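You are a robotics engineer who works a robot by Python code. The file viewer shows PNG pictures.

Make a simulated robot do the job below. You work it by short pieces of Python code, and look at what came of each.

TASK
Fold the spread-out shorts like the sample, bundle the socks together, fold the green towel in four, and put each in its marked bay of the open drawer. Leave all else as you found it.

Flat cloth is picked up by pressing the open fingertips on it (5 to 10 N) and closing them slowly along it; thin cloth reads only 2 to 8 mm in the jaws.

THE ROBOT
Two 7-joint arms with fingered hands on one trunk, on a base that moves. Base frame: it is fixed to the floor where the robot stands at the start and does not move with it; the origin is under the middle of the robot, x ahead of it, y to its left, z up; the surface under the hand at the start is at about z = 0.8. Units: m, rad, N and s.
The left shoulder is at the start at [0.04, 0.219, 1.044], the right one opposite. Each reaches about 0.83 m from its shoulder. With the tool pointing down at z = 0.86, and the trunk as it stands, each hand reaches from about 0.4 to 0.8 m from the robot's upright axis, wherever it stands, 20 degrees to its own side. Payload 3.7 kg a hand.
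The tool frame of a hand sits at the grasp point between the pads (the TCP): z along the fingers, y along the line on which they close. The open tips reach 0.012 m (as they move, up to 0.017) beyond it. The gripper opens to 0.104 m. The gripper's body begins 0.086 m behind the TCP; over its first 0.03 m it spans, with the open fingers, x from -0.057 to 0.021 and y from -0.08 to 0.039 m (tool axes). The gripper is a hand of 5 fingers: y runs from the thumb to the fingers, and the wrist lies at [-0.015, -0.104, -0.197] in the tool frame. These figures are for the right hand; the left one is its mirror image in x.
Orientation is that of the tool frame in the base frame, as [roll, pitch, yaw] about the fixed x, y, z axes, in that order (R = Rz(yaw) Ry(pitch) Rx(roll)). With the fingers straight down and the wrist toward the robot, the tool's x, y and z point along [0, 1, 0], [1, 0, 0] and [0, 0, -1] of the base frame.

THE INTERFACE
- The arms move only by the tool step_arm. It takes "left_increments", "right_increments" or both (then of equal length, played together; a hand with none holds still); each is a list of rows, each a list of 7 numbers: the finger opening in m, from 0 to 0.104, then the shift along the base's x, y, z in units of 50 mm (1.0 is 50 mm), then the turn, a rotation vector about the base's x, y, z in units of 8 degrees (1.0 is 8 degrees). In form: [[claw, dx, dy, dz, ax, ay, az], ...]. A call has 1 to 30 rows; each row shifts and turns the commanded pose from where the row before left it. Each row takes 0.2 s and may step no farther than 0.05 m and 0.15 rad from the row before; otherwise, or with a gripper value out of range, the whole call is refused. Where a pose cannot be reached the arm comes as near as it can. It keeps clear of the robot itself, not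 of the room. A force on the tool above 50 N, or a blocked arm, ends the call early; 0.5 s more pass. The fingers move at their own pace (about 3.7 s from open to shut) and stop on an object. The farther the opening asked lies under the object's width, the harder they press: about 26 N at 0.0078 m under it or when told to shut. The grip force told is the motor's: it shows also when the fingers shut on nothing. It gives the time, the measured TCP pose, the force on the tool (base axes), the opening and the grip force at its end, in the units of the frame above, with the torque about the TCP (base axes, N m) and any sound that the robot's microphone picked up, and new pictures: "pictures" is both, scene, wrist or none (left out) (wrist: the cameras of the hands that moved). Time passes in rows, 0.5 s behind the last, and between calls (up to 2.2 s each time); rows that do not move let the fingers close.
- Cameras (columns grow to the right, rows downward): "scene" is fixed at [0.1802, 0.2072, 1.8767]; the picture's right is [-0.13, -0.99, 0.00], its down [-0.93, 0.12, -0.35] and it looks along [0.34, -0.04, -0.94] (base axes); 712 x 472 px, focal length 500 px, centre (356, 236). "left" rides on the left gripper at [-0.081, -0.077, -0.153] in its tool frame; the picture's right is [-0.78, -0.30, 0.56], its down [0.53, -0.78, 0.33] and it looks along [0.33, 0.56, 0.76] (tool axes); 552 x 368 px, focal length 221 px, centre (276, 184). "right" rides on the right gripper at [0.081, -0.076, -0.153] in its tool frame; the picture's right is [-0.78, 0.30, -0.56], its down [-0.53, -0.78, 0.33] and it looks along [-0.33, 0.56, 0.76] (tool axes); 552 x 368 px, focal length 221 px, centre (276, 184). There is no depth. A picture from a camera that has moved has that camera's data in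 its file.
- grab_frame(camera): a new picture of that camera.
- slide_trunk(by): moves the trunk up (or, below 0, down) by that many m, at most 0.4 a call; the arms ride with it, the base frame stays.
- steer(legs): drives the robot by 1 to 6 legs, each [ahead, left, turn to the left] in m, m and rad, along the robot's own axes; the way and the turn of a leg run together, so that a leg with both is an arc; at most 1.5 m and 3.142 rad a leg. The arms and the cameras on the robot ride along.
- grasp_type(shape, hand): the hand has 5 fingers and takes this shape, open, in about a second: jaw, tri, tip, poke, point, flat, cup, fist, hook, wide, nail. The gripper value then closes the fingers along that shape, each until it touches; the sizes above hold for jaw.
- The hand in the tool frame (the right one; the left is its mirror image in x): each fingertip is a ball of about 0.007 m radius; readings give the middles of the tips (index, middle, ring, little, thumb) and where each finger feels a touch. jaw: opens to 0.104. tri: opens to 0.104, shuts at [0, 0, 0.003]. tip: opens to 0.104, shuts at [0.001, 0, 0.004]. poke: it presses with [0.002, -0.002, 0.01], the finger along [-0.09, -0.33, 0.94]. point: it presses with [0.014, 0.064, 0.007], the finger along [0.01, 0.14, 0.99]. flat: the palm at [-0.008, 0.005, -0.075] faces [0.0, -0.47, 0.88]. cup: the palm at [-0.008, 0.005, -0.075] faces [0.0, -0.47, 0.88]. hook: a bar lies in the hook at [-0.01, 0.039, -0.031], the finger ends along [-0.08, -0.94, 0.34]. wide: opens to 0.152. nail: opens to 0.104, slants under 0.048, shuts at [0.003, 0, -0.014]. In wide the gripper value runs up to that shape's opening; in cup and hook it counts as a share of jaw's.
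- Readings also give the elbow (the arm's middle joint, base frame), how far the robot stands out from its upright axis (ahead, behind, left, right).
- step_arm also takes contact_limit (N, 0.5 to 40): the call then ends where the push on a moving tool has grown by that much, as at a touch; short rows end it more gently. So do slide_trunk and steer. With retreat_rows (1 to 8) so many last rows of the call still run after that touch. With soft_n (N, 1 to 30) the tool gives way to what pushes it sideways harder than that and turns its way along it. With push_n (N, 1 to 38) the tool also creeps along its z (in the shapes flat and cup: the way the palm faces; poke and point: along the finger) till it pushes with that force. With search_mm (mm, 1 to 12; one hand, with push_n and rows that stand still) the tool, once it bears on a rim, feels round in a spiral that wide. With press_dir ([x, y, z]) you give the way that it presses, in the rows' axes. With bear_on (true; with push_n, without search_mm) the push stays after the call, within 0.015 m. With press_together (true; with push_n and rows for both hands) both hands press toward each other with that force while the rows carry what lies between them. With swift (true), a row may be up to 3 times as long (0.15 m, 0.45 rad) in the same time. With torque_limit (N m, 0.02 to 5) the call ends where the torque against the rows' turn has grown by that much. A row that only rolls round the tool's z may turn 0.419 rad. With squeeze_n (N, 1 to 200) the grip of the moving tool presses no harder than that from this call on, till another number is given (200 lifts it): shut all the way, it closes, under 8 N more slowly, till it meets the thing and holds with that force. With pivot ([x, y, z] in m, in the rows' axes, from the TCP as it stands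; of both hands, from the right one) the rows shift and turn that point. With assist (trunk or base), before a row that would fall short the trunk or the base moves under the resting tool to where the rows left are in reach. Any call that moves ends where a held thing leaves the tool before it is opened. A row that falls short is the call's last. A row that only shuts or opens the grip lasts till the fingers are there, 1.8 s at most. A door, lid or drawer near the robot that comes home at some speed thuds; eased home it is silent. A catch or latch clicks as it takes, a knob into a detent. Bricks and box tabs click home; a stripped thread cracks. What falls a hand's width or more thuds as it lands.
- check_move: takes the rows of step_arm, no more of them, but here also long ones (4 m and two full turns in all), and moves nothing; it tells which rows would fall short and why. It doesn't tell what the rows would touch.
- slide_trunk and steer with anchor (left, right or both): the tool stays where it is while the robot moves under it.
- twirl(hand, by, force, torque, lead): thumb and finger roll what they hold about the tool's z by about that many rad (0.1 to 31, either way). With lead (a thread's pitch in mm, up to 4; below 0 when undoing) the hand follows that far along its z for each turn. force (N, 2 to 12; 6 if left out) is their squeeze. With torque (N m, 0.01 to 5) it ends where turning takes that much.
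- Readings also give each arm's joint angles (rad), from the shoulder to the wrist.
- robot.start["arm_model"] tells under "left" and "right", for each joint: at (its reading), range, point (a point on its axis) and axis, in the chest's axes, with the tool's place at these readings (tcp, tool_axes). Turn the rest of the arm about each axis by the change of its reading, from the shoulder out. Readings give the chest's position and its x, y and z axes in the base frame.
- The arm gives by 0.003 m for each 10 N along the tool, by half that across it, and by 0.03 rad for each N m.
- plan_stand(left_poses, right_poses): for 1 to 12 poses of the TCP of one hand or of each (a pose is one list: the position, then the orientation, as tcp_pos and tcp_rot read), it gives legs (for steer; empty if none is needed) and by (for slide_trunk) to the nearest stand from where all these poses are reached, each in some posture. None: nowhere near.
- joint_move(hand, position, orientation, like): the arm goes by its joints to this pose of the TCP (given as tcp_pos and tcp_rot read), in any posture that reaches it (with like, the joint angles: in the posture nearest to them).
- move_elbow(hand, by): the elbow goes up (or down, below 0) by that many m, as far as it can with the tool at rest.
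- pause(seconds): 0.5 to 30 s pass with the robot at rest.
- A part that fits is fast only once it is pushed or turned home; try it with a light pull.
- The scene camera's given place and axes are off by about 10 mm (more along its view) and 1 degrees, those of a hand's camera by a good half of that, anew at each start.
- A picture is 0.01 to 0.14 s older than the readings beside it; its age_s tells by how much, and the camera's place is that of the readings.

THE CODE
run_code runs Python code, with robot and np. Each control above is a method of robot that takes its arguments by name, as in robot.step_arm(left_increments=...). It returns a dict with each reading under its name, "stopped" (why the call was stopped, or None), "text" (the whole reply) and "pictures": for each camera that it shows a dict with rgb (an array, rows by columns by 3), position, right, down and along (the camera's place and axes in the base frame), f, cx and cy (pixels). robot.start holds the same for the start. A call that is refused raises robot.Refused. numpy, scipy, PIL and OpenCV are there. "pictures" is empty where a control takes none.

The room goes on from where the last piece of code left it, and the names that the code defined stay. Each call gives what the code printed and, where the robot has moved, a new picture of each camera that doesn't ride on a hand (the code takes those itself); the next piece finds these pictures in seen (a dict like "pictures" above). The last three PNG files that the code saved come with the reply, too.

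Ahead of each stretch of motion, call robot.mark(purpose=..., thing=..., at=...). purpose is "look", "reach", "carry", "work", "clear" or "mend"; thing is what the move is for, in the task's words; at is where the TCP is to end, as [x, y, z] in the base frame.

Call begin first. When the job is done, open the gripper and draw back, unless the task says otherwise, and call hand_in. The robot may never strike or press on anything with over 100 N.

Request:
begin()

```text
The code runs in /workdir/runs/start0.
time_s: 0.0
left_tcp_pos: [0.3199, 0.2805, 1.0366]
left_tcp_rot: [-3.135, 0.001, 1.565]
left_contact_force: [0.0, 0.0, 0.0]
left_torque: [0.0, 0.0, 0.0]
left_opening: 0.1036
left_grip_force: 0.1
left_shape: jaw
left_fingertips: [[-0.0059, 0.0584, 0.0027], [0.0109, 0.0594, 0.0044], [0.0286, 0.0603, 0.0], [0.0429, 0.0574, -0.0193], [-0.0001, -0.0594, 0.0019]]
left_joint angles: [0.197, 1.925, 0.508, 2.356, 1.831, -1.372, 0.92]
left_elbow: [0.034, 0.5132, 1.164]
right_tcp_pos: [0.3597, -0.0212, 0.9869]
right_tcp_rot: [3.136, 0.007, 1.571]
right_contact_force: [0.0, 0.0, 0.0]
right_torque: [0.0, 0.0, 0.0]
right_opening: 0.1036
right_grip_force: 0.1
right_shape: jaw
right_fingertips: [[0.0053, 0.0578, 0.0036], [-0.0109, 0.0587, 0.0045], [-0.0285, 0.0585, -0.0002], [-0.0434, 0.057, -0.0192], [0.0, -0.0587, 0.0022]]
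right_joint angles: [1.967, 0.393, -1.396, 2.196, 1.422, -1.773, 1.765]
right_elbow: [0.3159, -0.3221, 1.1629]
trunk travel left (down, up): [-0.281, 0.19]
robot x, y, heading: [0.0004, -0.0008, -0.0]
stands out: [0.44, 0.41, 0.59, 0.38]
chest position: [0.0004, 0.0014, 1.0434]
chest axes: [[1.0, 0.0, -0.0004], [0.0, 1.0, -0.0013], [0.0004, 0.0013, 1.0]]
at 0 s; pictures: scene
```

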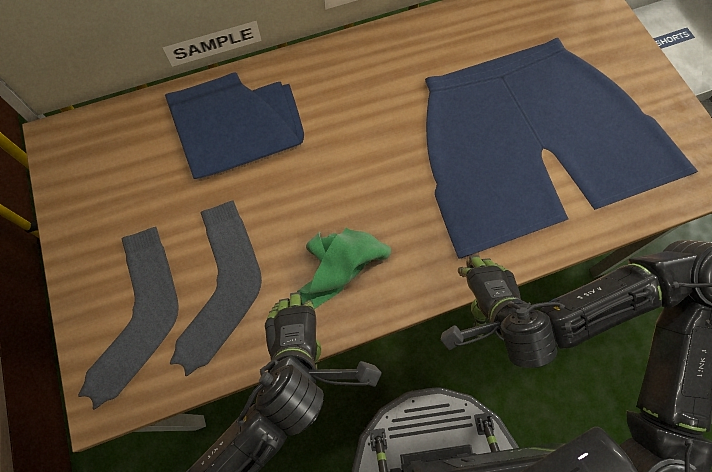

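```python
from PIL import Image
import cv2, json
print(robot.start.keys())
print(robot.start['text'])
print(robot.start['arm_model'])
def save(p,name,s=2):
    im=Image.fromarray(p['rgb'].astype(np.uint8))
    im=im.resize((int(im.width*s),int(im.height*s)),Image.LANCZOS); im.save(name)
sc=robot.start['pictures']['scene']
print({k:v for k,v in sc.items() if k!='rgb'})
save(sc,'scene0.png',2.5)
for c in ['left','right']:
    r=robot.grab_frame(camera=c)
    p=r['pictures'][c]
    print({k:v for k,v in p.items() if k!='rgb'})
    save(p,c+'0.png',2)
```

```text
dict_keys(['stopped', 'text', 'time_s', 'left_tcp_pos', 'left_tcp_rot', 'left_contact_force', 'left_torque', 'left_opening', 'left_grip_force', 'left_shape', 'left_fingertips', 'left_joint angles', 'left_elbow', 'right_tcp_pos', 'right_tcp_rot', 'right_contact_force', 'right_torque', 'right_opening', 'right_grip_force', 'right_shape', 'right_fingertips', 'right_joint angles', 'right_elbow', 'trunk travel left (down, up)', 'robot x, y, heading', 'stands out', 'chest position', 'chest axes', 'pictures', 'arm_model'])
time_s: 0.0
left_tcp_pos: [0.3199, 0.2805, 1.0366]
left_tcp_rot: [-3.135, 0.001, 1.565]
left_contact_force: [0.0, 0.0, 0.0]
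left_torque: [0.0, 0.0, 0.0]
left_opening: 0.1036
left_grip_force: 0.1
left_shape: jaw
left_fingertips: [[-0.0059, 0.0584, 0.0027], [0.0109, 0.0594, 0.0044], [0.0286, 0.0603, 0.0], [0.0429, 0.0574, -0.0193], [-0.0001, -0.0594, 0.0019]]
left_joint angles: [0.197, 1.925, 0.508, 2.356, 1.831, -1.372, 0.92]
left_elbow: [0.034, 0.5132, 1.164]
right_tcp_pos: [0.3597, -0.0212, 0.9869]
right_tcp_rot: [3.136, 0.007, 1.571]
right_contact_force: [0.0, 0.0, 0.0]
right_torque: [0.0, 0.0, 0.0]
right_opening: 0.1036
right_grip_force: 0.1
right_shape: jaw
right_fingertips: [[0.0053, 0.0578, 0.0036], [-0.0109, 0.0587, 0.0045], [-0.0285, 0.0585, -0.0002], [-0.0434, 0.057, -0.0192], [0.0, -0.0587, 0.0022]]
right_joint angles: [1.967, 0.393, -1.396, 2.196, 1.422, -1.773, 1.765]
right_elbow: [0.3159, -0.3221, 1.1629]
trunk travel left (down, up): [-0.281, 0.19]
robot x, y, heading: [0.0004, -0.0008, -0.0]
stands out: [0.44, 0.41, 0.59, 0.38]
chest position: [0.0004, 0.0014, 1.0434]
chest axes: [[1.0, 0.0, -0.0004], [0.0, 1.0, -0.0013], [0.0004, 0.0013, 1.0]]
{'left': {'at': [0.19792, 1.92527, 0.50824, 2.35672, 1.83085, -1.3727, 0.91944], 'range': [[-1.15192, 2.96706], [-0.40143, 2.56563], [-2.56563, 2.56563], [0.03491, 2.51327], [-2.86234, 2.86234], [-2.00713, 2.00713], [-3.00197, 3.00197]], 'point': [[0.0396, 0.1492, 0.0008], [0.0396, 0.2178, 0.0009], [0.0331, 0.307, 0.0334], [0.0333, 0.5117, 0.1216], [0.0984, 0.4492, 0.1536], [0.216, 0.2932, 0.1926], [0.2488, 0.2931, 0.1485]], 'axis': [[0.0, -1.0, -0.0013], [0.9804, -0.0003, 0.197], [0.0684, -0.9374, -0.3416], [0.6385, 0.3042, -0.707], [-0.5902, 0.7831, -0.196], [-0.6416, -0.6024, -0.4749], [-0.5966, 0.0027, 0.8026]], 'slides': [False, False, False, False, False, False, False], 'tcp': [0.319, 0.2778, -0.0053], 'tool_axes': [[0.0054, 1.0, 0.0007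], [1.0, -0.0054, -0.0066], [-0.0066, 0.0007, -1.0]]}, 'right': {'at': [1.96734, 0.39218, -1.39591, 2.1951, 1.42244, -1.77291, 1.76435], 'range': [[-1.15192, 2.96706], [-0.40143, 2.56563], [-2.56563, 2.56563], [0.03491, 2.51327], [-2.86234, 2.86234], [-2.00713, 2.00713], [-3.00197, 3.00197]], 'point': [[0.0396, -0.152, 0.0004], [0.0396, -0.2205, 0.0003], [0.1207, -0.2569, 0.0342], [0.3156, -0.3237, 0.1196], [0.3073, -0.2292, 0.1328], [0.2533, -0.0377, 0.1409], [0.2867, -0.038, 0.0972]], 'axis': [[0.0, -1.0, -0.0013], [0.3865, 0.0012, -0.9223], [0.8522, -0.3827, 0.3566], [-0.442, -0.162, 0.8823], [-0.271, 0.9617, 0.0408], [0.7804, 0.1947, 0.5942], [0.6064, -0.0041, -0.7951]], 'slides': [False, False, False, False, False, False, False], 'tcp': [0.3589, -0.0237, -0.0558], 'tool_axes': [[0.0006, 1.0, -0.0047], [1.0, -0.0005, 0.0058], [0.0058, -0.0047, -1.0]]}}
{'position': array([0.1802, 0.2072, 1.8767]), 'right': array([-0.1278, -0.9918,  0.    ]), 'down': array([-0.9302,  0.1198, -0.347 ]), 'along': array([ 0.3442, -0.0443, -0.9379]), 'f': 499.9, 'cx': 356.0, 'cy': 236.0, 'age_s': 0.092}
{'position': array([0.2438, 0.2004, 1.1907]), 'right': array([-0.3036, -0.7764, -0.5524]), 'down': array([-0.7772,  0.5371, -0.3277]), 'along': array([ 0.5511,  0.3298, -0.7665]), 'f': 221.0, 'cx': 276.0, 'cy': 184.0, 'age_s': 0.044}
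{'position': array([0.2827, 0.0612, 1.1383]), 'right': array([ 0.294 , -0.7714,  0.5644]), 'down': array([-0.7749, -0.5379, -0.3317]), 'along': array([ 0.5595, -0.3398, -0.7559]), 'f': 221.0, 'cx': 276.0, 'cy': 184.0, 'age_s': 0.038}
at 0 s; pictures: scene0.png, left0.png, right0.png
```

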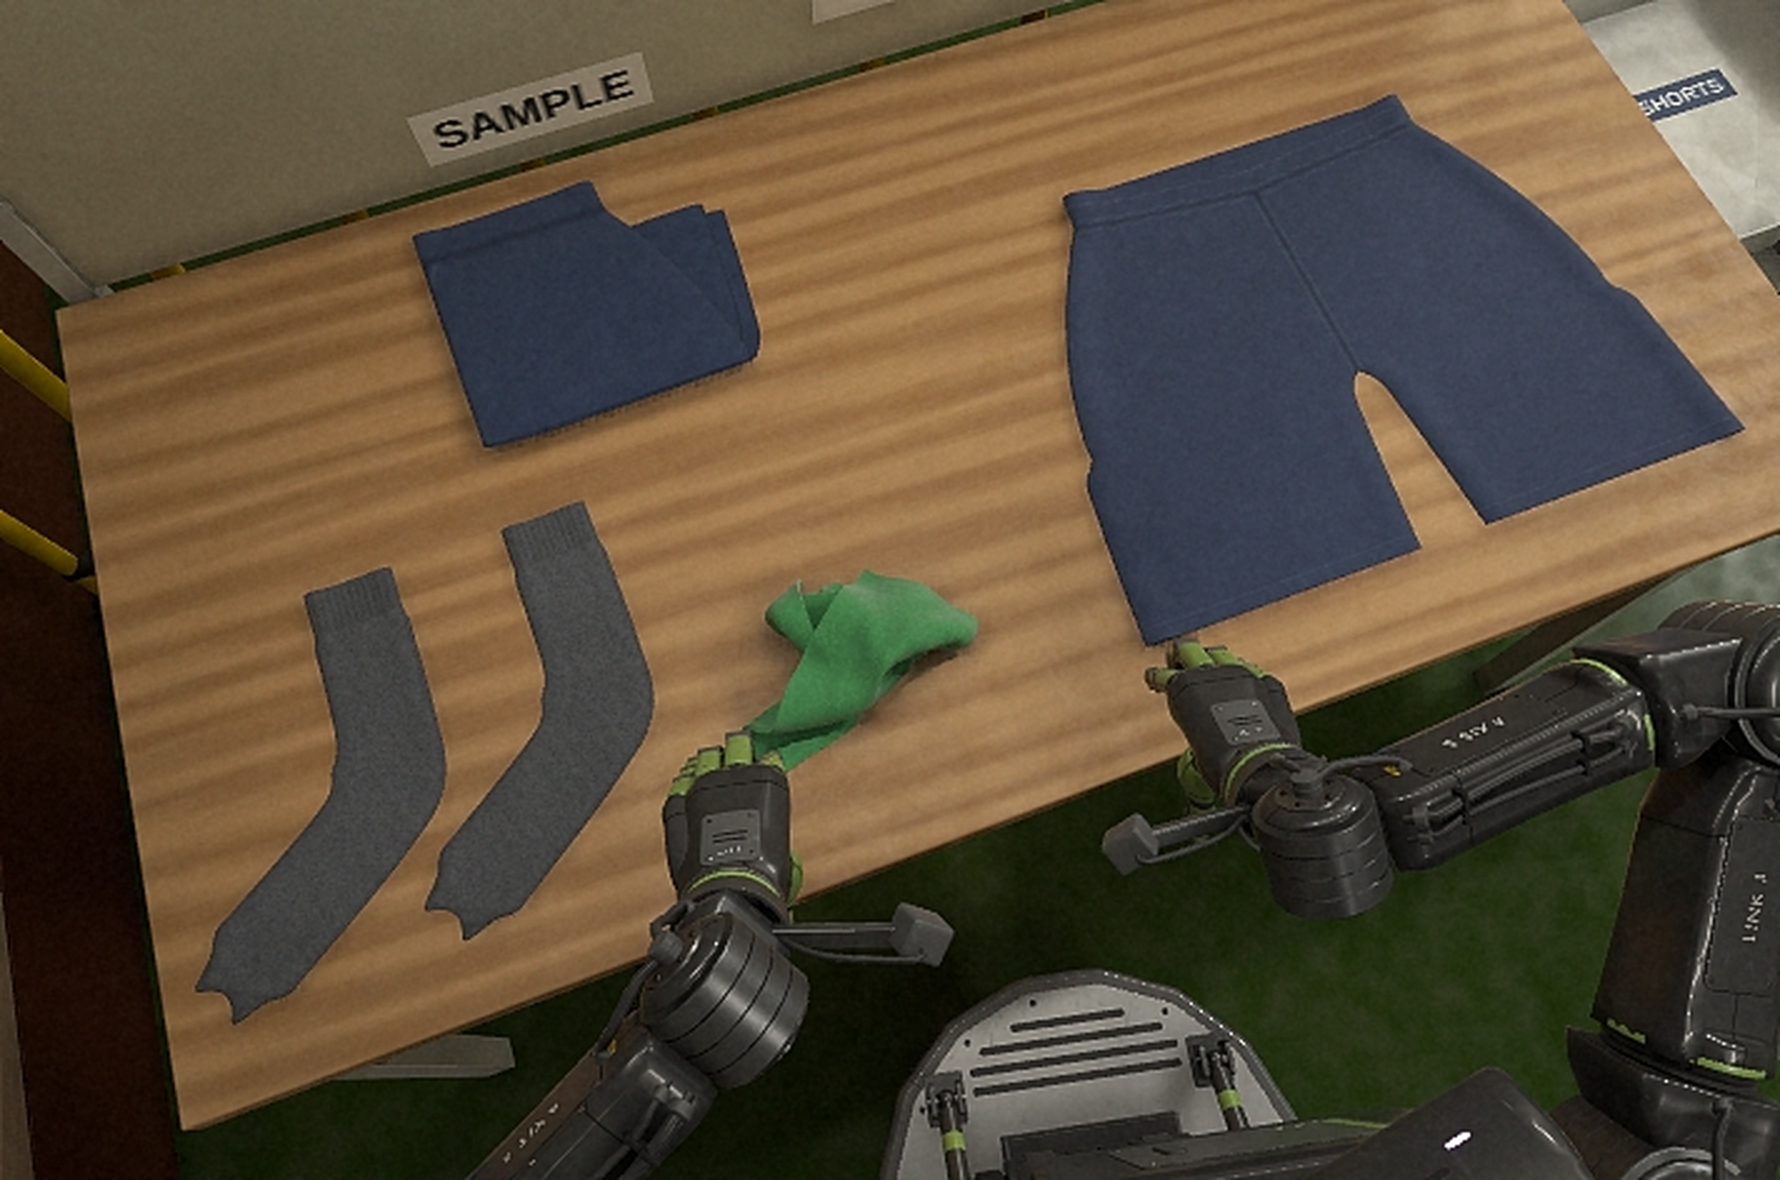

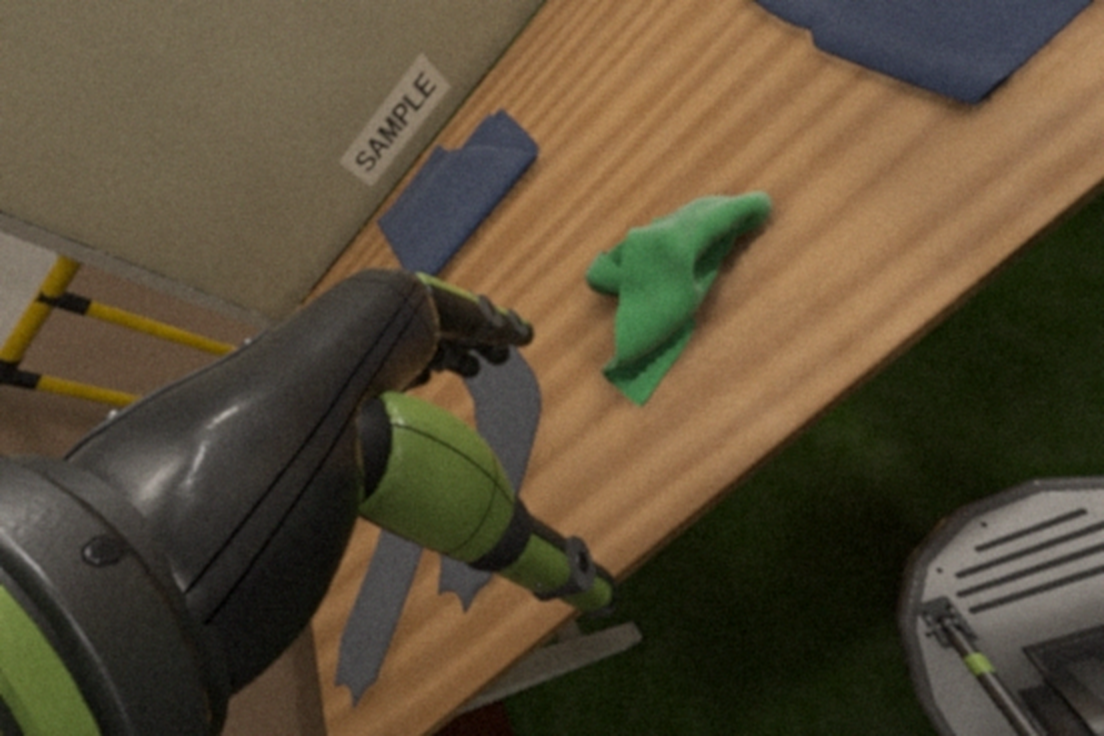

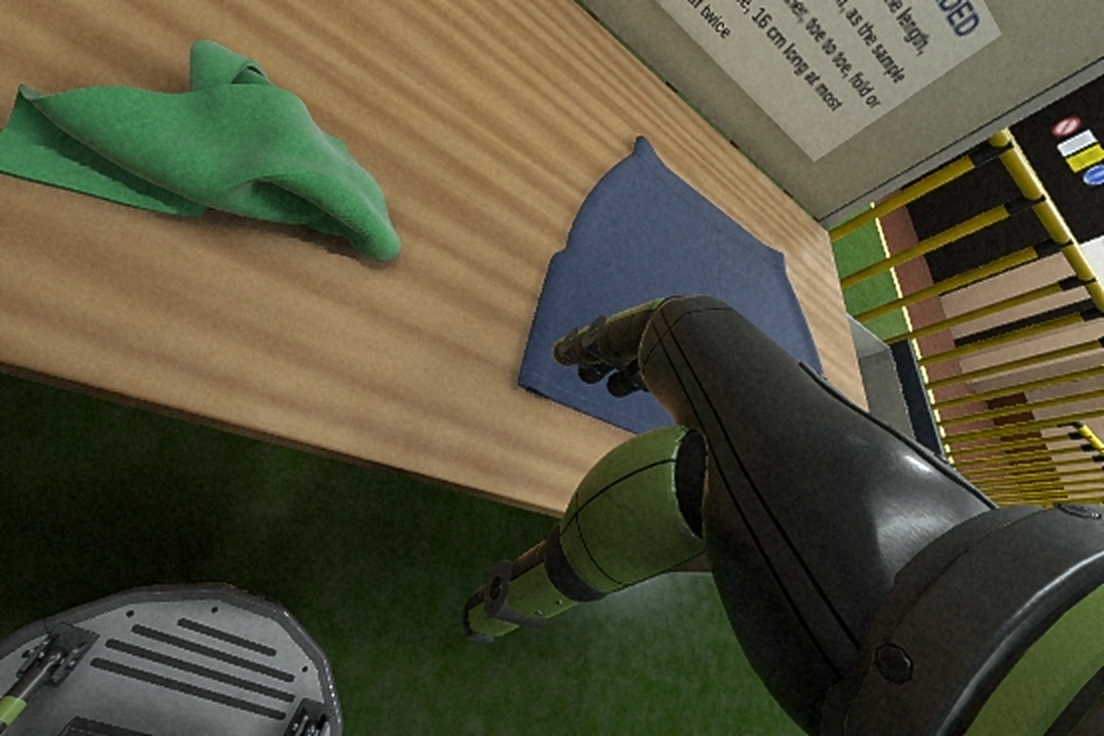

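```python
from scipy.spatial.transform import Rotation as Rot
def ray(p,u,v):
    d=p['along']+p['right']*(u-p['cx'])/p['f']+p['down']*(v-p['cy'])/p['f']
    return d
def px2w(p,u,v,z=0.8):
    d=ray(p,u,v); t=(z-p['position'][2])/d[2]
    return p['position']+t*d
def w2px(p,X):
    X=np.asarray(X,float)-p['position']
    zz=X@p['along']
    return np.stack([p['cx']+p['f']*(X@p['right'])/zz,p['cy']+p['f']*(X@p['down'])/zz],-1)
def ortho(p,x0,x1,y0,y1,z=0.8,res=0.001,grid=0.1,name=None):
    xs=np.arange(x1,x0,-res); ys=np.arange(y1,y0,-res)
    Y,X=np.meshgrid(ys,xs)
    P=np.stack([X,Y,np.full_like(X,z)],-1)
    uv=w2px(p,P).astype(np.float32)
    beh=((P-p['position'])@p['along'])<=0.01
    uv[beh]=-100
    im=cv2.remap(p['rgb'].astype(np.uint8),uv[...,0],uv[...,1],cv2.INTER_CUBIC)
    im=np.ascontiguousarray(im)
    if grid:
        ov=im.copy()
        for gx in np.arange(np.ceil(x0/grid)*grid,x1,grid):
            r=int(round((x1-gx)/res)); cv2.line(ov,(0,r),(im.shape[1],r),(255,255,255),1); cv2.putText(im,'%.2f'%gx,(2,r-2),0,0.45,(255,255,0),1);cv2.putText(ov,'%.2f'%gx,(2,r-2),0,0.45,(255,255,0),1)
        for gy in np.arange(np.ceil(y0/grid)*grid,y1,grid):
            c=int(round((y1-gy)/res)); cv2.line(ov,(c,0),(c,im.shape[0]),(255,255,255),1); cv2.putText(im,'%.2f'%gy,(c+2,12),0,0.45,(255,255,0),1);cv2.putText(ov,'%.2f'%gy,(c+2,12),0,0.45,(255,255,0),1)
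        im=cv2.addWeighted(im,0.7,ov,0.3,0)
    if name: Image.fromarray(im).save(name)
    return im
ortho(sc,0.1,1.2,-0.9,1.0,name='o.png',res=0.0011)
L0=robot.grab_frame(camera='left')['pictures']['left']; R0=robot.grab_frame(camera='right')['pictures']['right']
def tri(ps,uvs):
    A=np.zeros((3,3));b=np.zeros(3)
    for p,(u,v) in zip(ps,uvs):
        d=ray(p,u,v);d=d/np.linalg.norm(d);M=np.eye(3)-np.outer(d,d);A+=M;b+=M@p['position']
    X=np.linalg.solve(A,b)
    return X,[np.round(w2px(p,X)-np.array(uv),1) for p,uv in zip(ps,uvs)]
print(tri([sc,L0,R0],[(1146/2.5,645/2.5),(975/2,103/2),(519/2,385/2)]))
print(tri([sc,L0,R0],[(1089/2.5,470/2.5),(810/2,35/2),(560/2,250/2)]))
im=Image.fromarray(R0['rgb'][:110,300:520]).resize((1320,660),Image.LANCZOS).rotate(130,expand=True);im.save('sign.png')
```

```text
(array([ 0.49688834, -0.06434993,  0.7994092 ]), [array([-1.3, -1.4]), array([5. , 0.3]), array([-0.1, -1.1])])
(array([ 0.66992544, -0.04168398,  0.81111971]), [array([-1.5, -1. ]), array([ 3.9, -0.4]), array([-0.2, -1.3])])
at 0 s; pictures: o.png, sign.png
```

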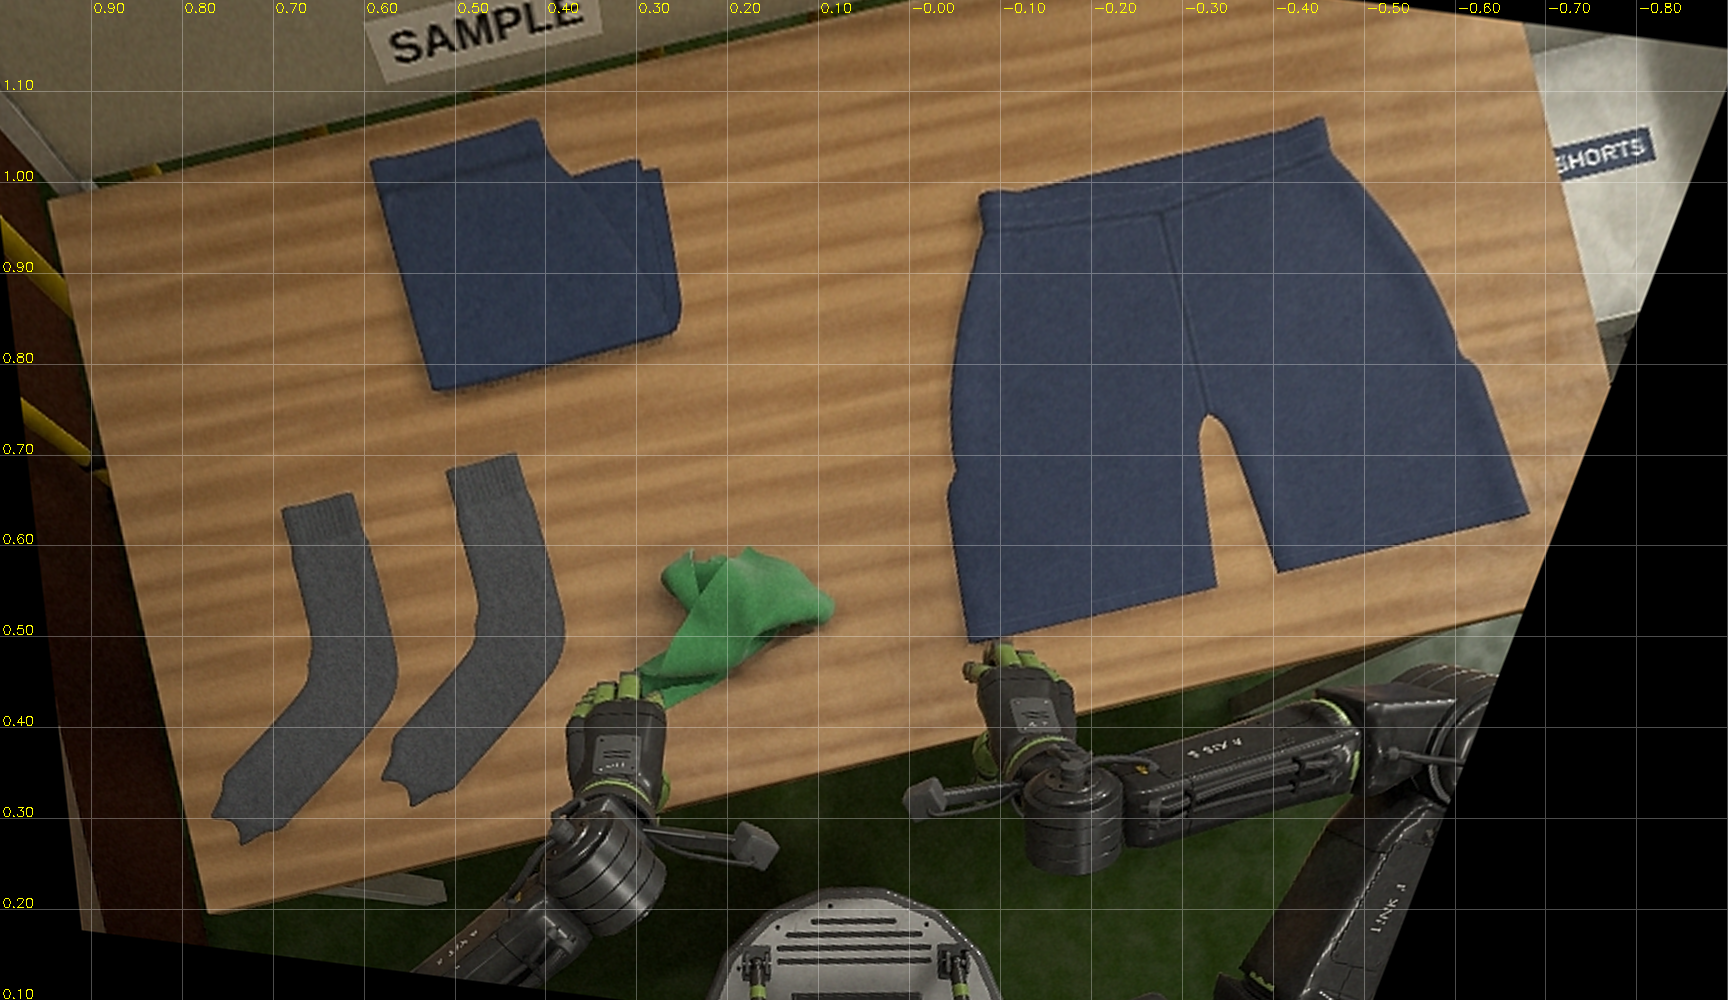

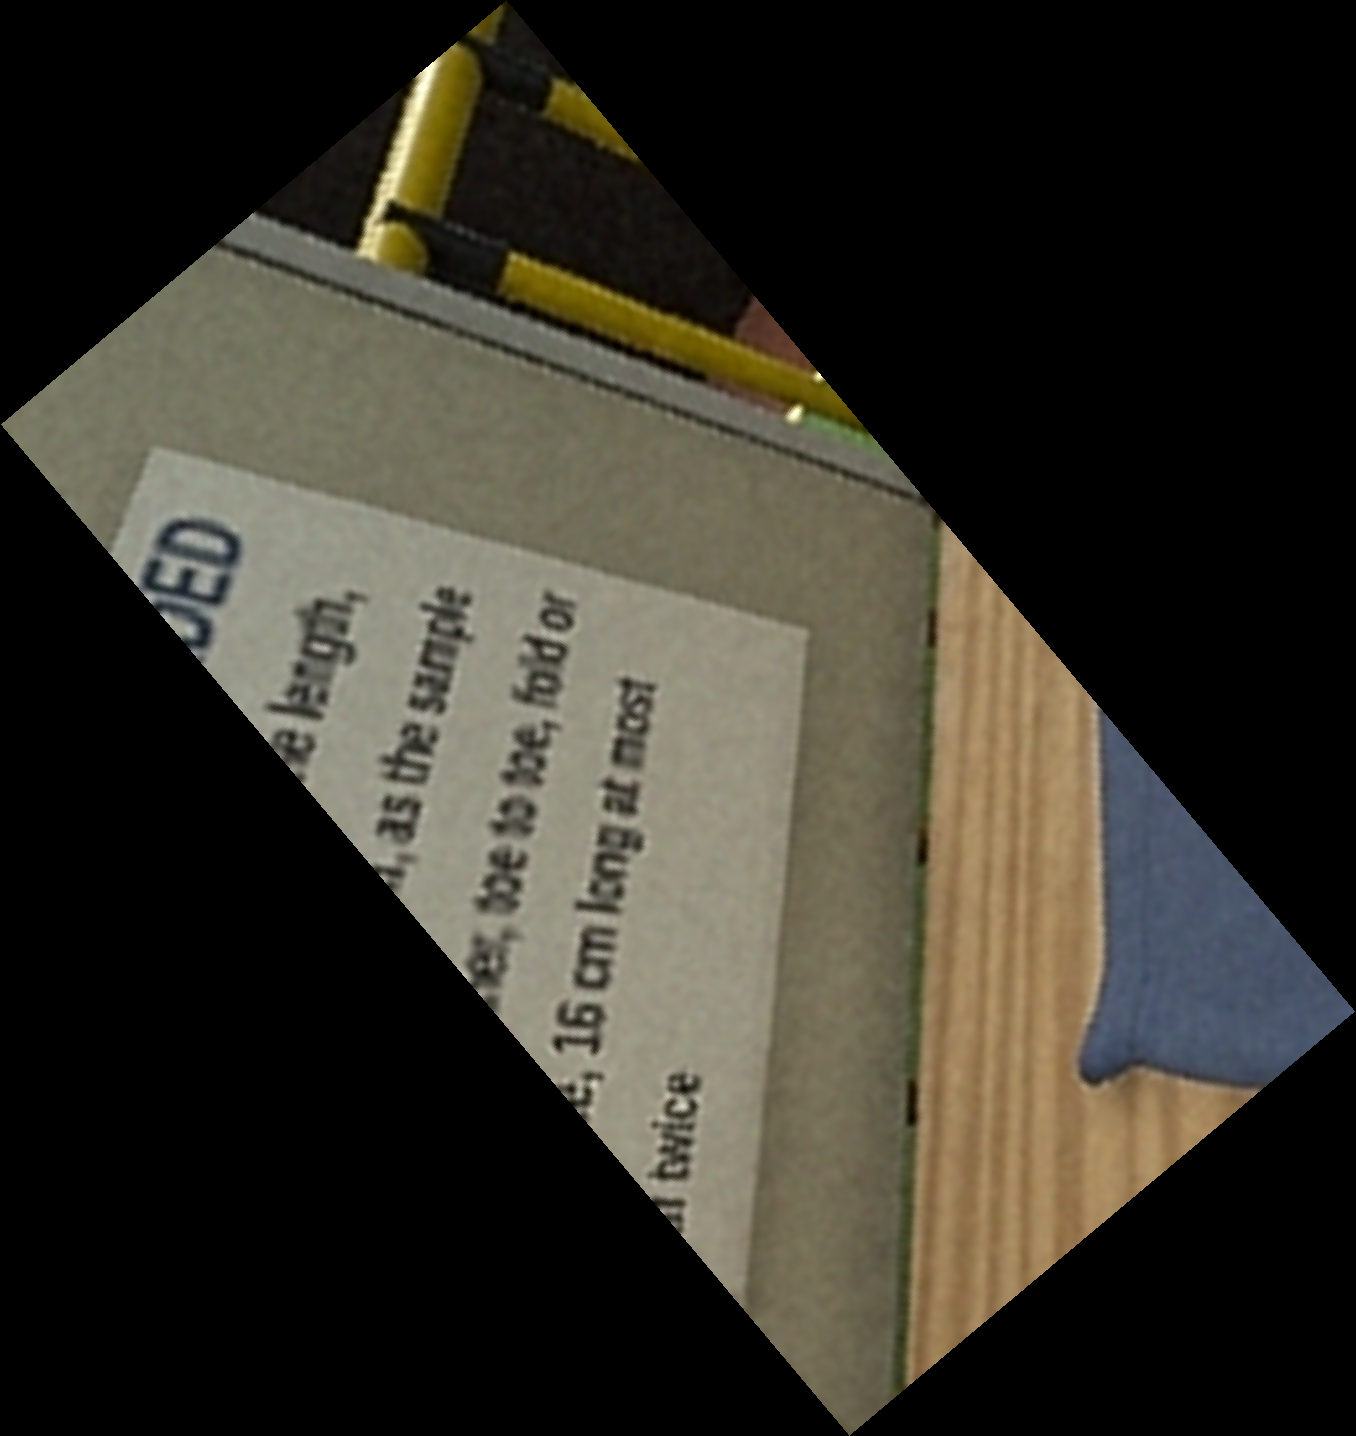

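```python
def avg(cam,n=6):
    ps=[robot.grab_frame(camera=cam)['pictures'][cam] for _ in range(n)]
    p=dict(ps[-1]); p['rgb']=np.mean([q['rgb'].astype(float) for q in ps],0).clip(0,255).astype(np.uint8); return p
S0=avg('scene');L0=avg('left');R0=avg('right')
def crop(p,u0,u1,v0,v1,s,g=1.0):
    a=p['rgb'][v0:v1,u0:u1].astype(float)/255
    a=(a**g*255).astype(np.uint8)
    return Image.fromarray(a).resize((int((u1-u0)*s),int((v1-v0)*s)),Image.BICUBIC)
def montage(ims,name,cols=2):
    rows=[ims[i:i+cols] for i in range(0,len(ims),cols)]
    W=max(sum(i.width for i in r) for r in rows);H=sum(max(i.height for i in r) for r in rows)
    M=Image.new('RGB',(W,H));y=0
    for r in rows:
        x=0
        for i in r: M.paste(i,(x,y));x+=i.width
        y+=max(i.height for i in r)
    M.save(name)
montage([crop(S0,285,405,215,320,7,0.8),crop(L0,280,400,85,210,6,0.8),crop(R0,0,215,5,145,5,0.8)],'a.png')
montage([crop(S0,150,320,55,195,5,0.6),crop(S0,612,712,0,140,5),crop(R0,380,500,110,260,5),crop(R0,240,420,55,225,5,0.7)],'b.png')
print(robot.grab_frame(camera='scene')['text'])
```

```text
taken
at 0 s; pictures: a.png, b.png
```

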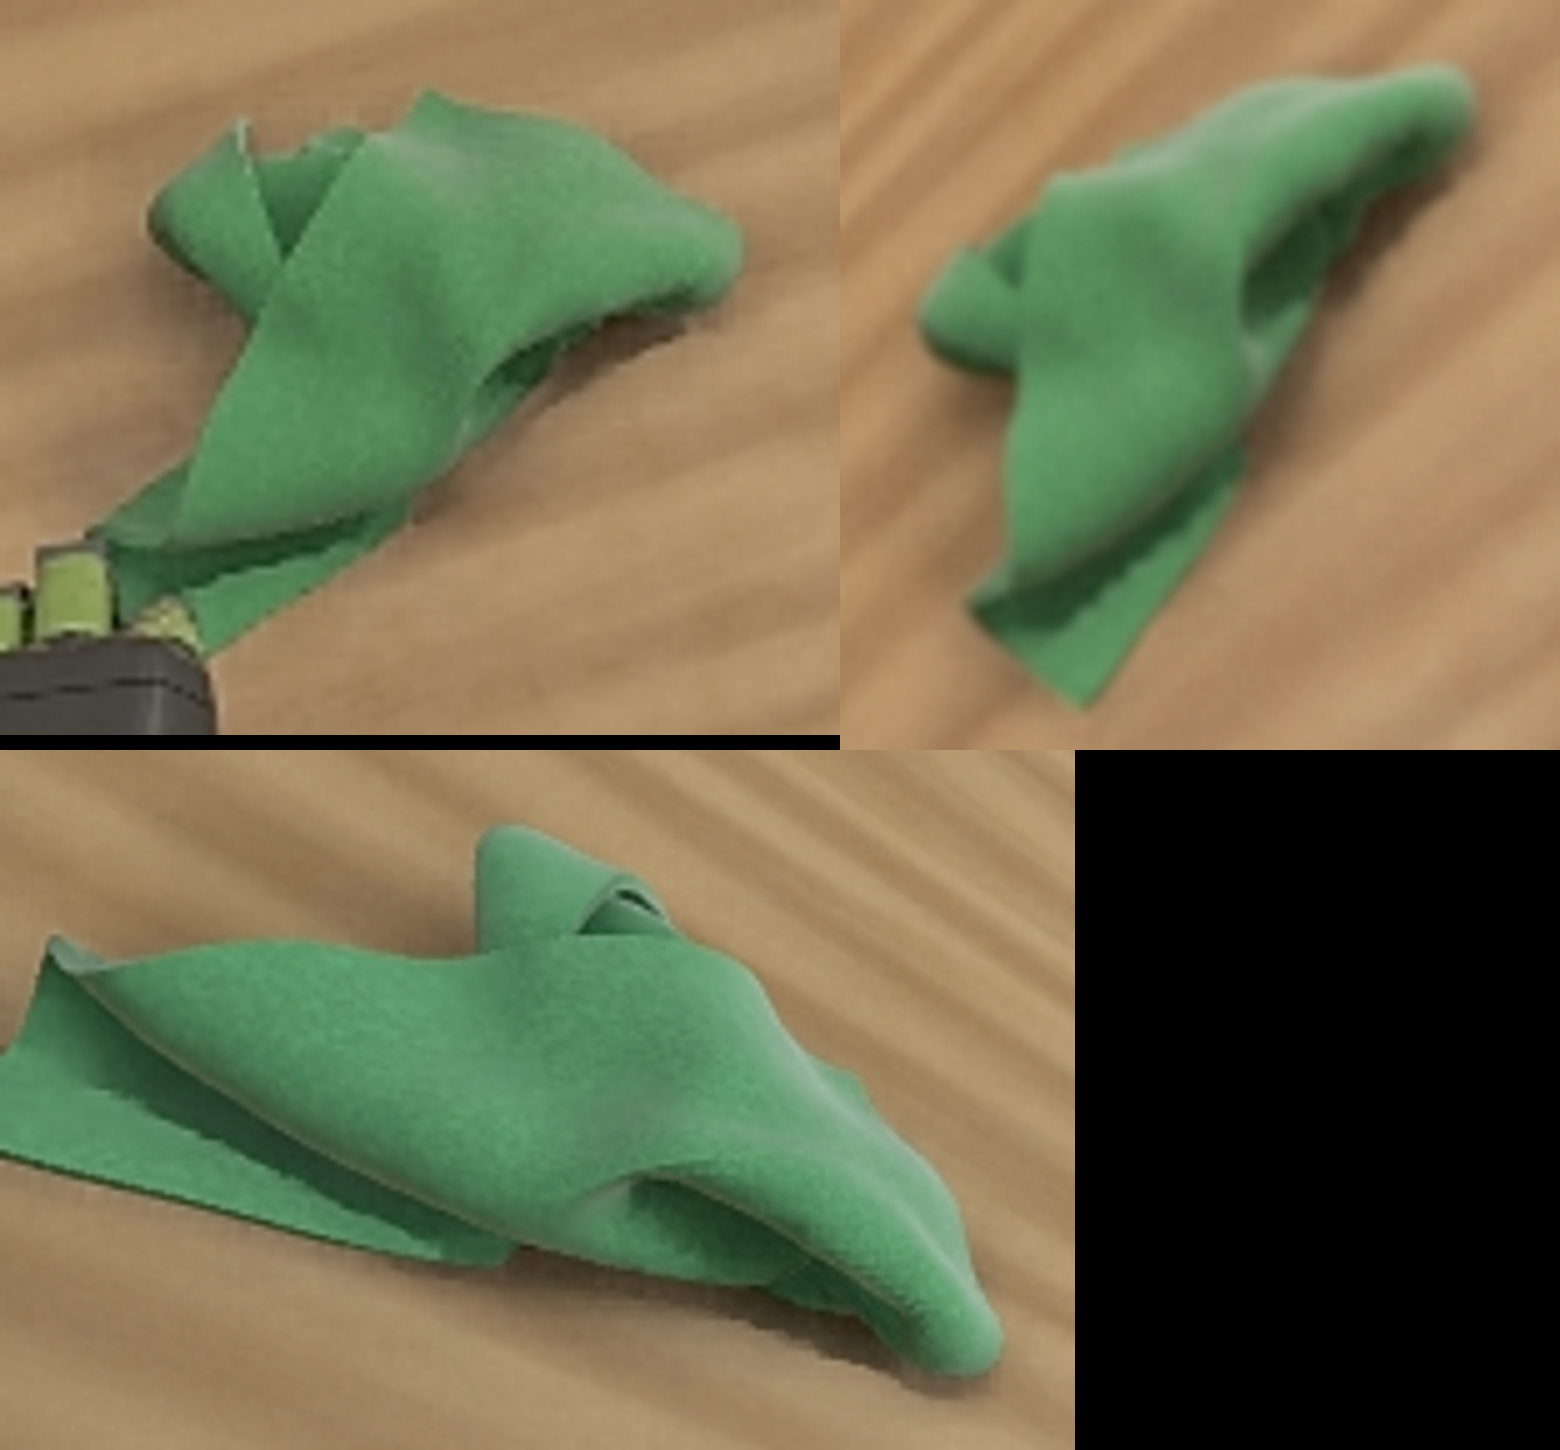

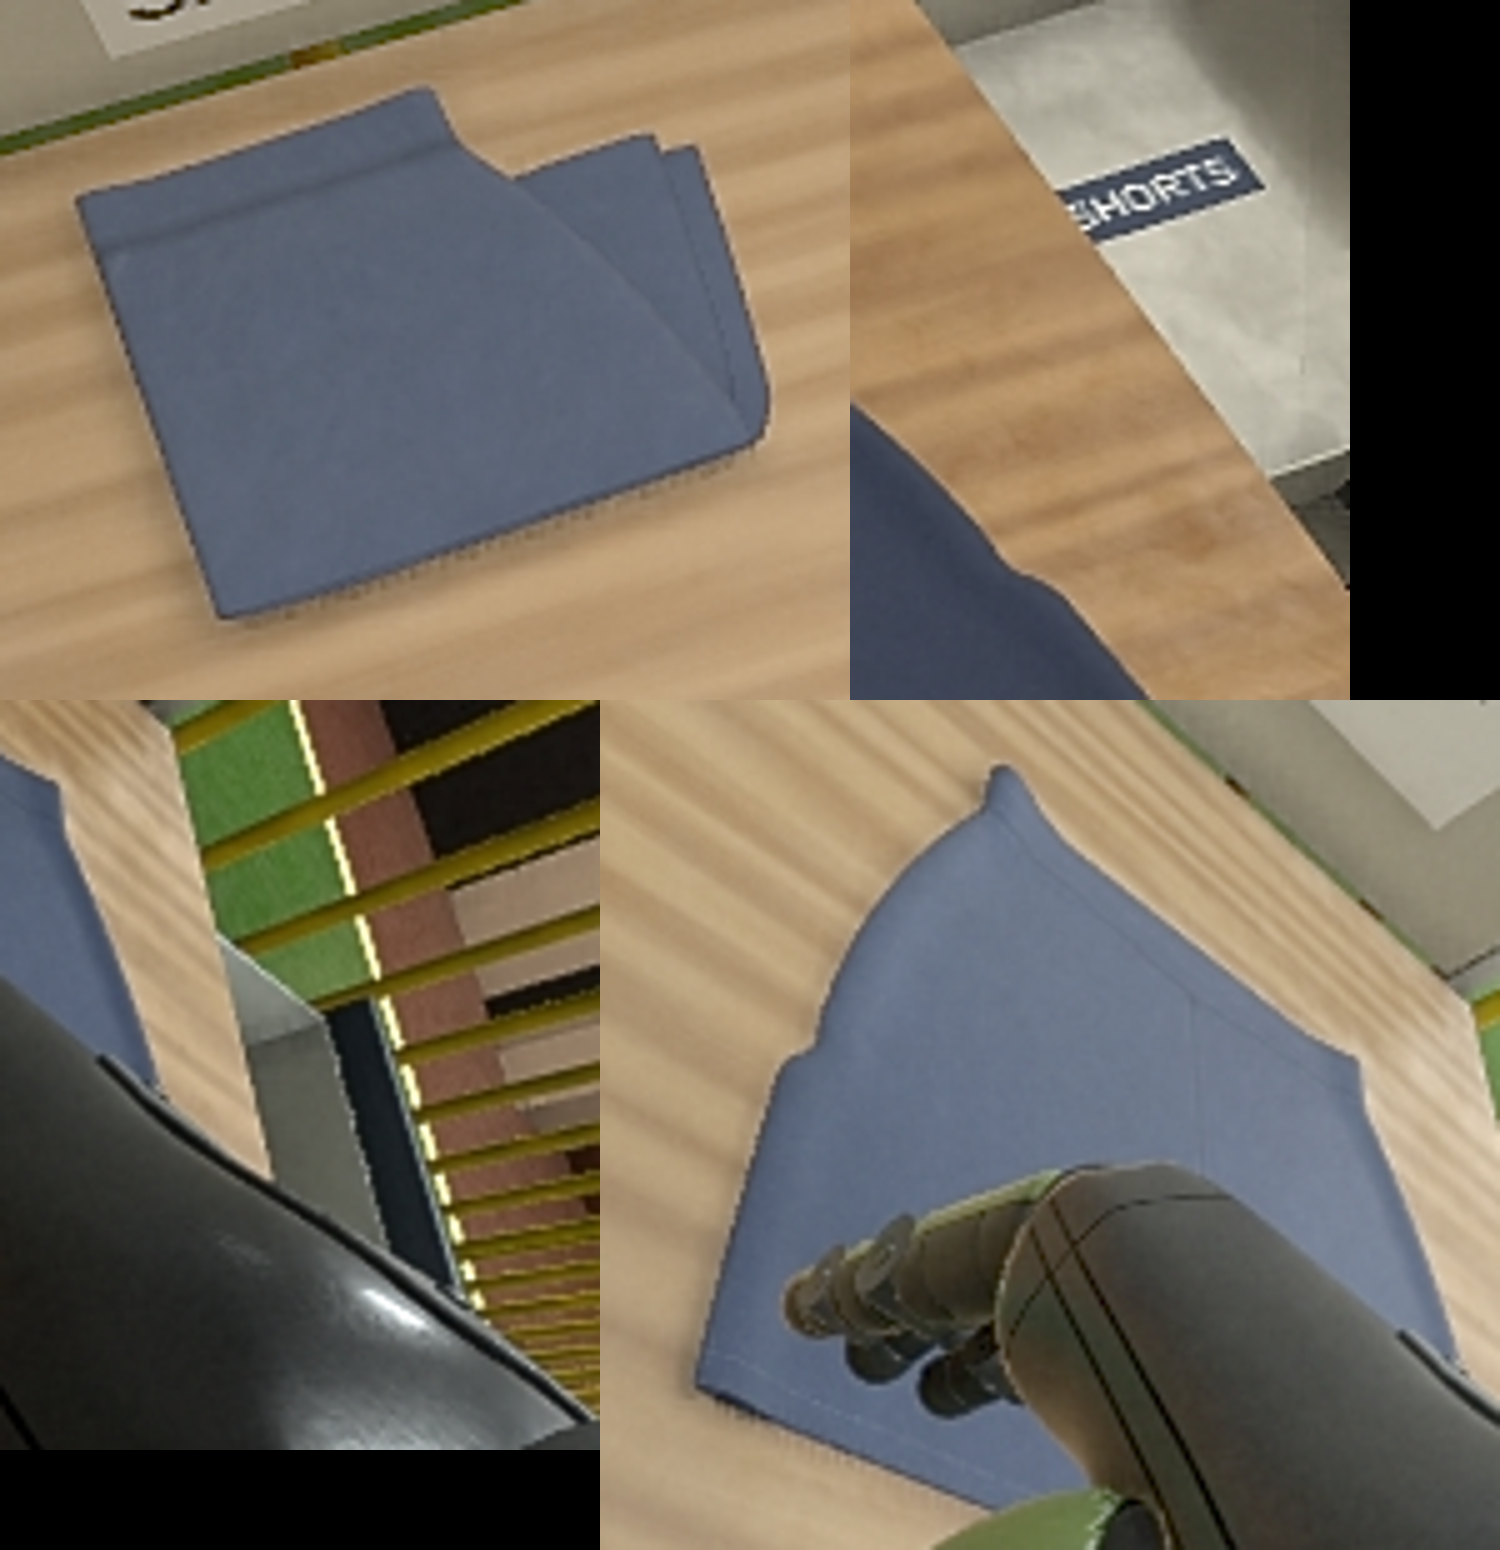

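```python
montage([crop(S0,330,712,340,472,4,0.6),crop(L0,430,552,220,368,5,0.6),crop(R0,0,200,270,368,4.5,0.6)],'a.png',cols=1)
c=[px2w(S0,u/2.5,v/2.5) for u,v in [(185,1130),(1779,529),(57,309),(1145,0),(1563,0),(1779,294)]]
print(np.round(c,3))
for a,b in [(0,1),(2,3),(0,2),(4,5)]:
    d=c[b]-c[a];print(np.degrees(np.arctan2(d[1],d[0])))
```

```text
[[ 0.194  0.768  0.8  ]
 [ 0.529 -0.676  0.8  ]
 [ 0.98   0.946  0.8  ]
 [ 1.234 -0.215  0.8  ]
 [ 1.174 -0.676  0.8  ]
 [ 0.776 -0.772  0.8  ]]
-76.94451753217517
-77.6635115120526
12.729910673958894
-166.44041422125935
at 0 s; pictures: a.png
```

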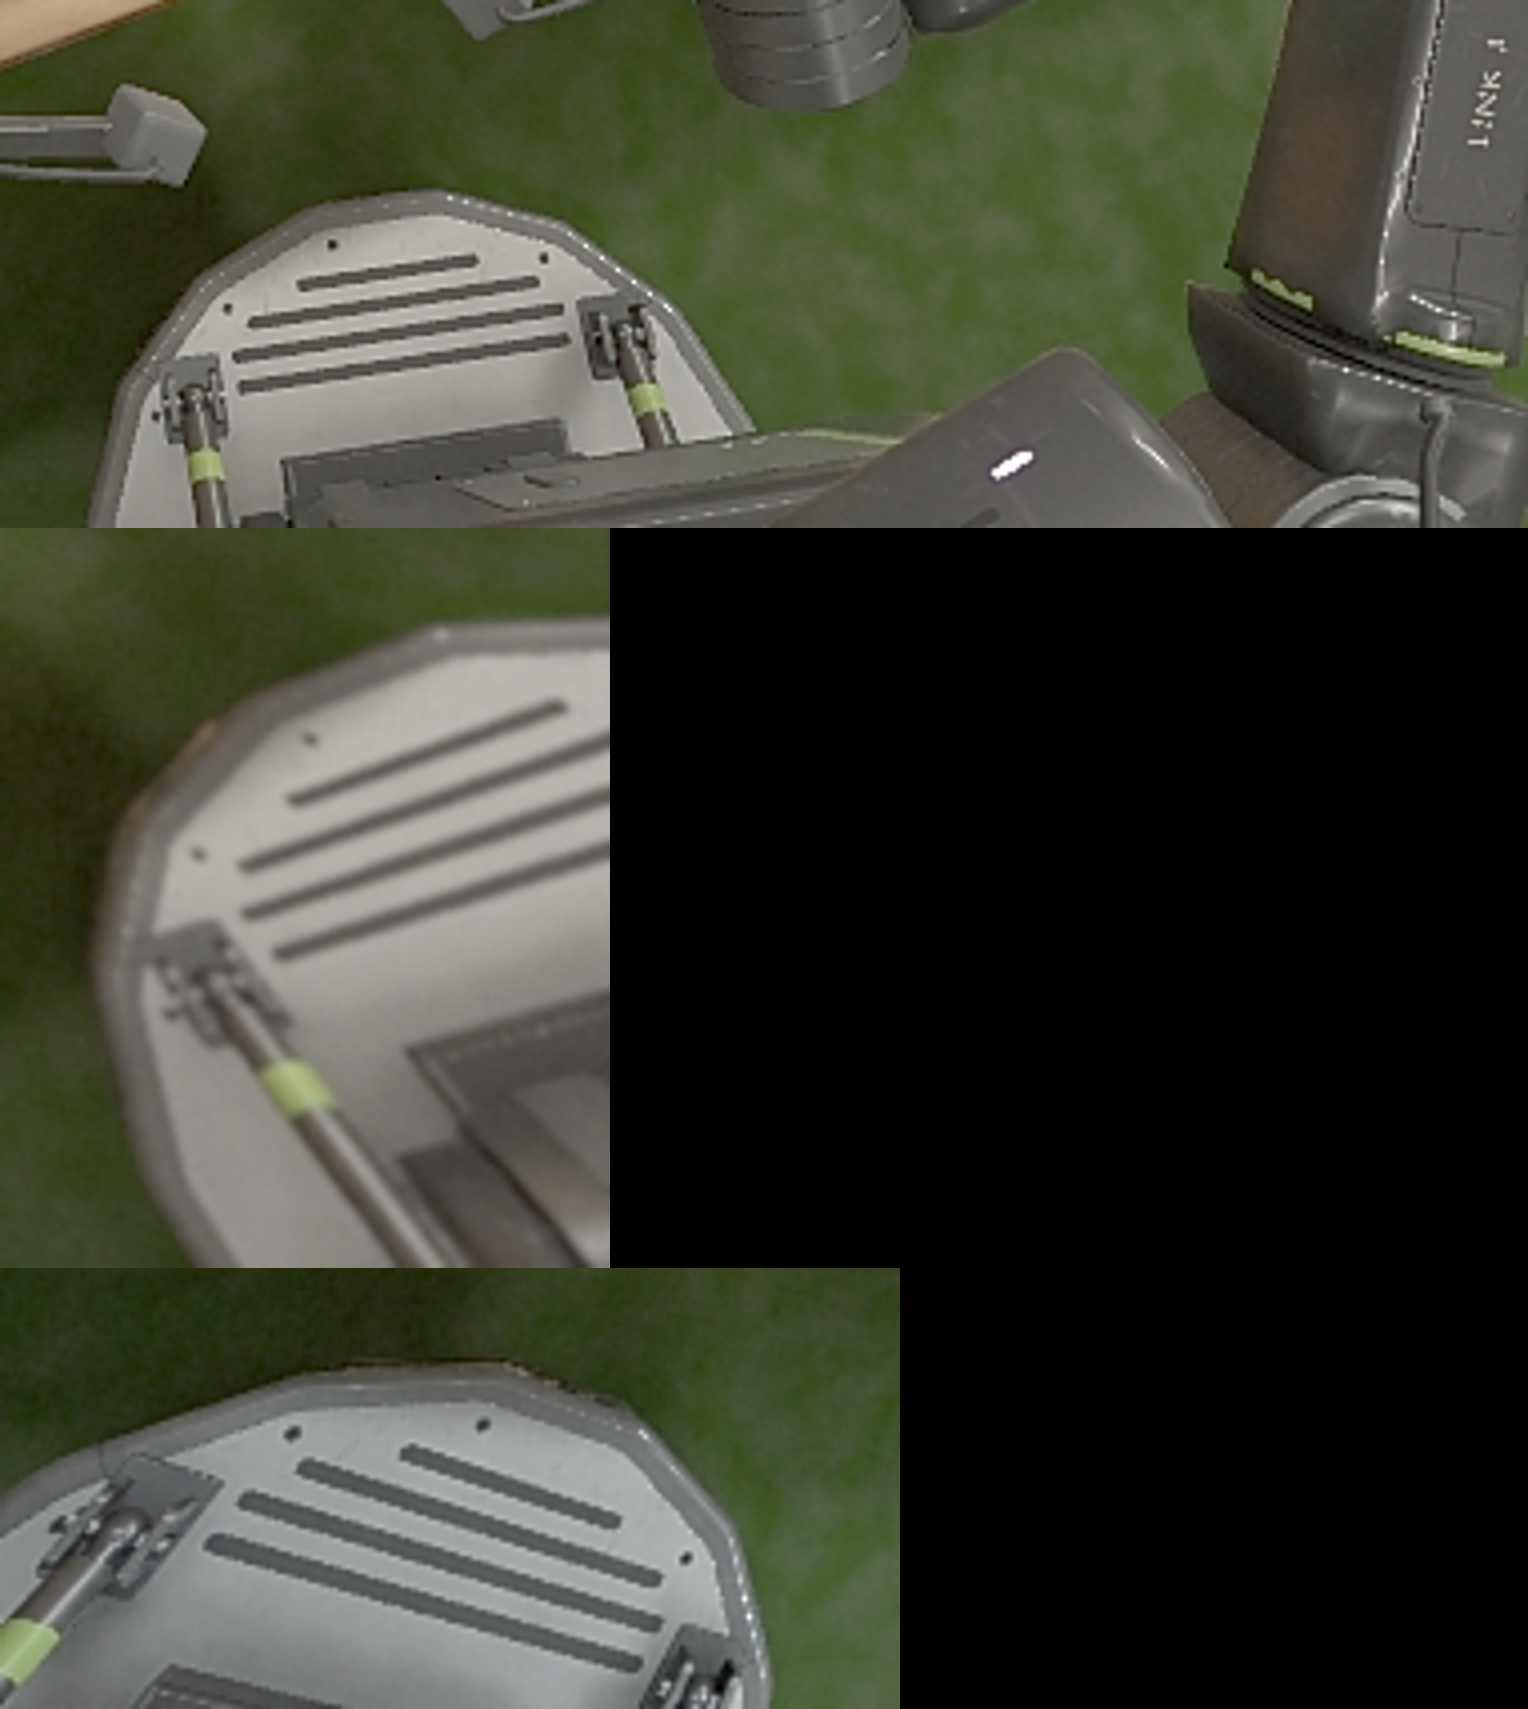

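```python
TH=np.radians(12.9)
RT=Rot.from_euler('z',TH).as_matrix()
def T2B(p): return RT@np.asarray(p,float)
def B2T(p): return RT.T@np.asarray(p,float)
def pT(p,u,v,z=0.8): return B2T(px2w(p,u,v,z))
for nm,(u,v,z) in dict(lfoot=(205,420,0.03),lfoot2=(135,430,0.03),rfoot=(592,272,0.03),rfoot2=(665,232,0.03),basefront=(438,388,0.28),chest=(540,447,1.0),head=(597,428,1.35)).items():
    print(nm,np.round(pT(S0,u,v,z),3),np.round(px2w(S0,u,v,z),3))
print(tri([S0,L0,R0],[(330+332/4,340+244/4),(430+309/5,220+(739-528)/5),(293/4.5,270+(1433-1268)/4.5)]))
print(tri([S0,L0],[(513/2.5,1050/2.5),(640/2,633/2)]))
def orthoT(p,u0,u1,w0,w1,z=0.8,res=0.001,grid=0.05,name=None,g=1.0):
    q=dict(p)
    for k in ['position','right','down','along']: q[k]=B2T(p[k])
    if g!=1.0: q['rgb']=((p['rgb']/255.)**g*255).astype(np.uint8)
    return ortho(q,u0,u1,w0,w1,z,res,grid,name)
orthoT(S0,0.3,1.22,-1.15,0.75,name='o.png',res=0.001,grid=0.1)
AM=robot.start['arm_model']
def fk(hand,q,full=False):
    m=AM[hand];R=np.eye(3);t=np.zeros(3);pts=[];axs=[]
    for i in range(7):
        a=np.array(m['axis'][i]);a=a/np.linalg.norm(a);p=np.array(m['point'][i])
        pts.append(R@p+t);axs.append(R@a)
        Ri=Rot.from_rotvec(a*(q[i]-m['at'][i])).as_matrix()
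        t=t+R@(p-Ri@p);R=R@Ri
    tcp=R@np.array(m['tcp'])+t;Rt=R@np.array(m['tool_axes']).T
    if full: return tcp,Rt,np.array(pts),np.array(axs)
    return tcp,Rt
for h in ['left','right']:
    print(np.round(fk(h,AM[h]['at'],True)[2],3))
    print(np.round(fk(h,np.zeros(7),True)[2],3),np.round(fk(h,np.zeros(7))[0],3),np.round(fk(h,np.zeros(7))[1],2))
```

```text
lfoot [0.406 0.652 0.03 ] [0.25  0.726 0.03 ]
lfoot2 [0.458 0.886 0.03 ] [0.249 0.966 0.03 ]
rfoot [ 0.412 -0.873  0.03 ] [ 0.596 -0.759  0.03 ]
rfoot2 [ 0.457 -1.226  0.03 ] [ 0.719 -1.093  0.03 ]
basefront [ 0.224 -0.106  0.28 ] [ 0.242 -0.054  0.28 ]
chest [ 0.082 -0.104  1.   ] [ 0.103 -0.083  1.   ]
head [ 0.134 -0.058  1.35 ] [ 0.143 -0.027  1.35 ]
(array([0.22349778, 0.08736955, 0.59927531]), [array([-10.5,  -5.5]), array([13.8,  3.1]), array([4.2, 4.7])])
(array([0.25854392, 0.70984085, 0.08891796]), [array([-0.4, -3.3]), array([1.2, 2.4])])
[[0.04  0.149 0.001]
 [0.04  0.218 0.001]
 [0.033 0.307 0.033]
 [0.033 0.512 0.122]
 [0.098 0.449 0.154]
 [0.216 0.293 0.193]
 [0.249 0.293 0.148]]
[[ 0.04   0.149  0.001]
 [ 0.04   0.218  0.001]
 [ 0.04   0.218 -0.094]
 [ 0.06   0.218 -0.316]
 [ 0.04   0.218 -0.41 ]
 [ 0.04   0.219 -0.609]
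 [ 0.04   0.219 -0.664]] [ 0.005  0.204 -0.829] [[-0.   0.8 -0.6]
 [ 1.   0.   0. ]
 [ 0.  -0.6 -0.8]]
[[ 0.04  -0.152  0.   ]
 [ 0.04  -0.22   0.   ]
 [ 0.121 -0.257  0.034]
 [ 0.316 -0.324  0.12 ]
 [ 0.307 -0.229  0.133]
 [ 0.253 -0.038  0.141]
 [ 0.287 -0.038  0.097]]
[[ 0.04  -0.152  0.   ]
 [ 0.04  -0.221  0.   ]
 [ 0.04  -0.22  -0.095]
 [ 0.06  -0.22  -0.317]
 [ 0.04  -0.22  -0.411]
 [ 0.04  -0.22  -0.61 ]
 [ 0.04  -0.22  -0.665]] [ 0.004 -0.204 -0.83 ] [[ 0.   0.8 -0.6]
 [ 1.   0.   0. ]
 [ 0.  -0.6 -0.8]]
at 0 s; pictures: o.png
```

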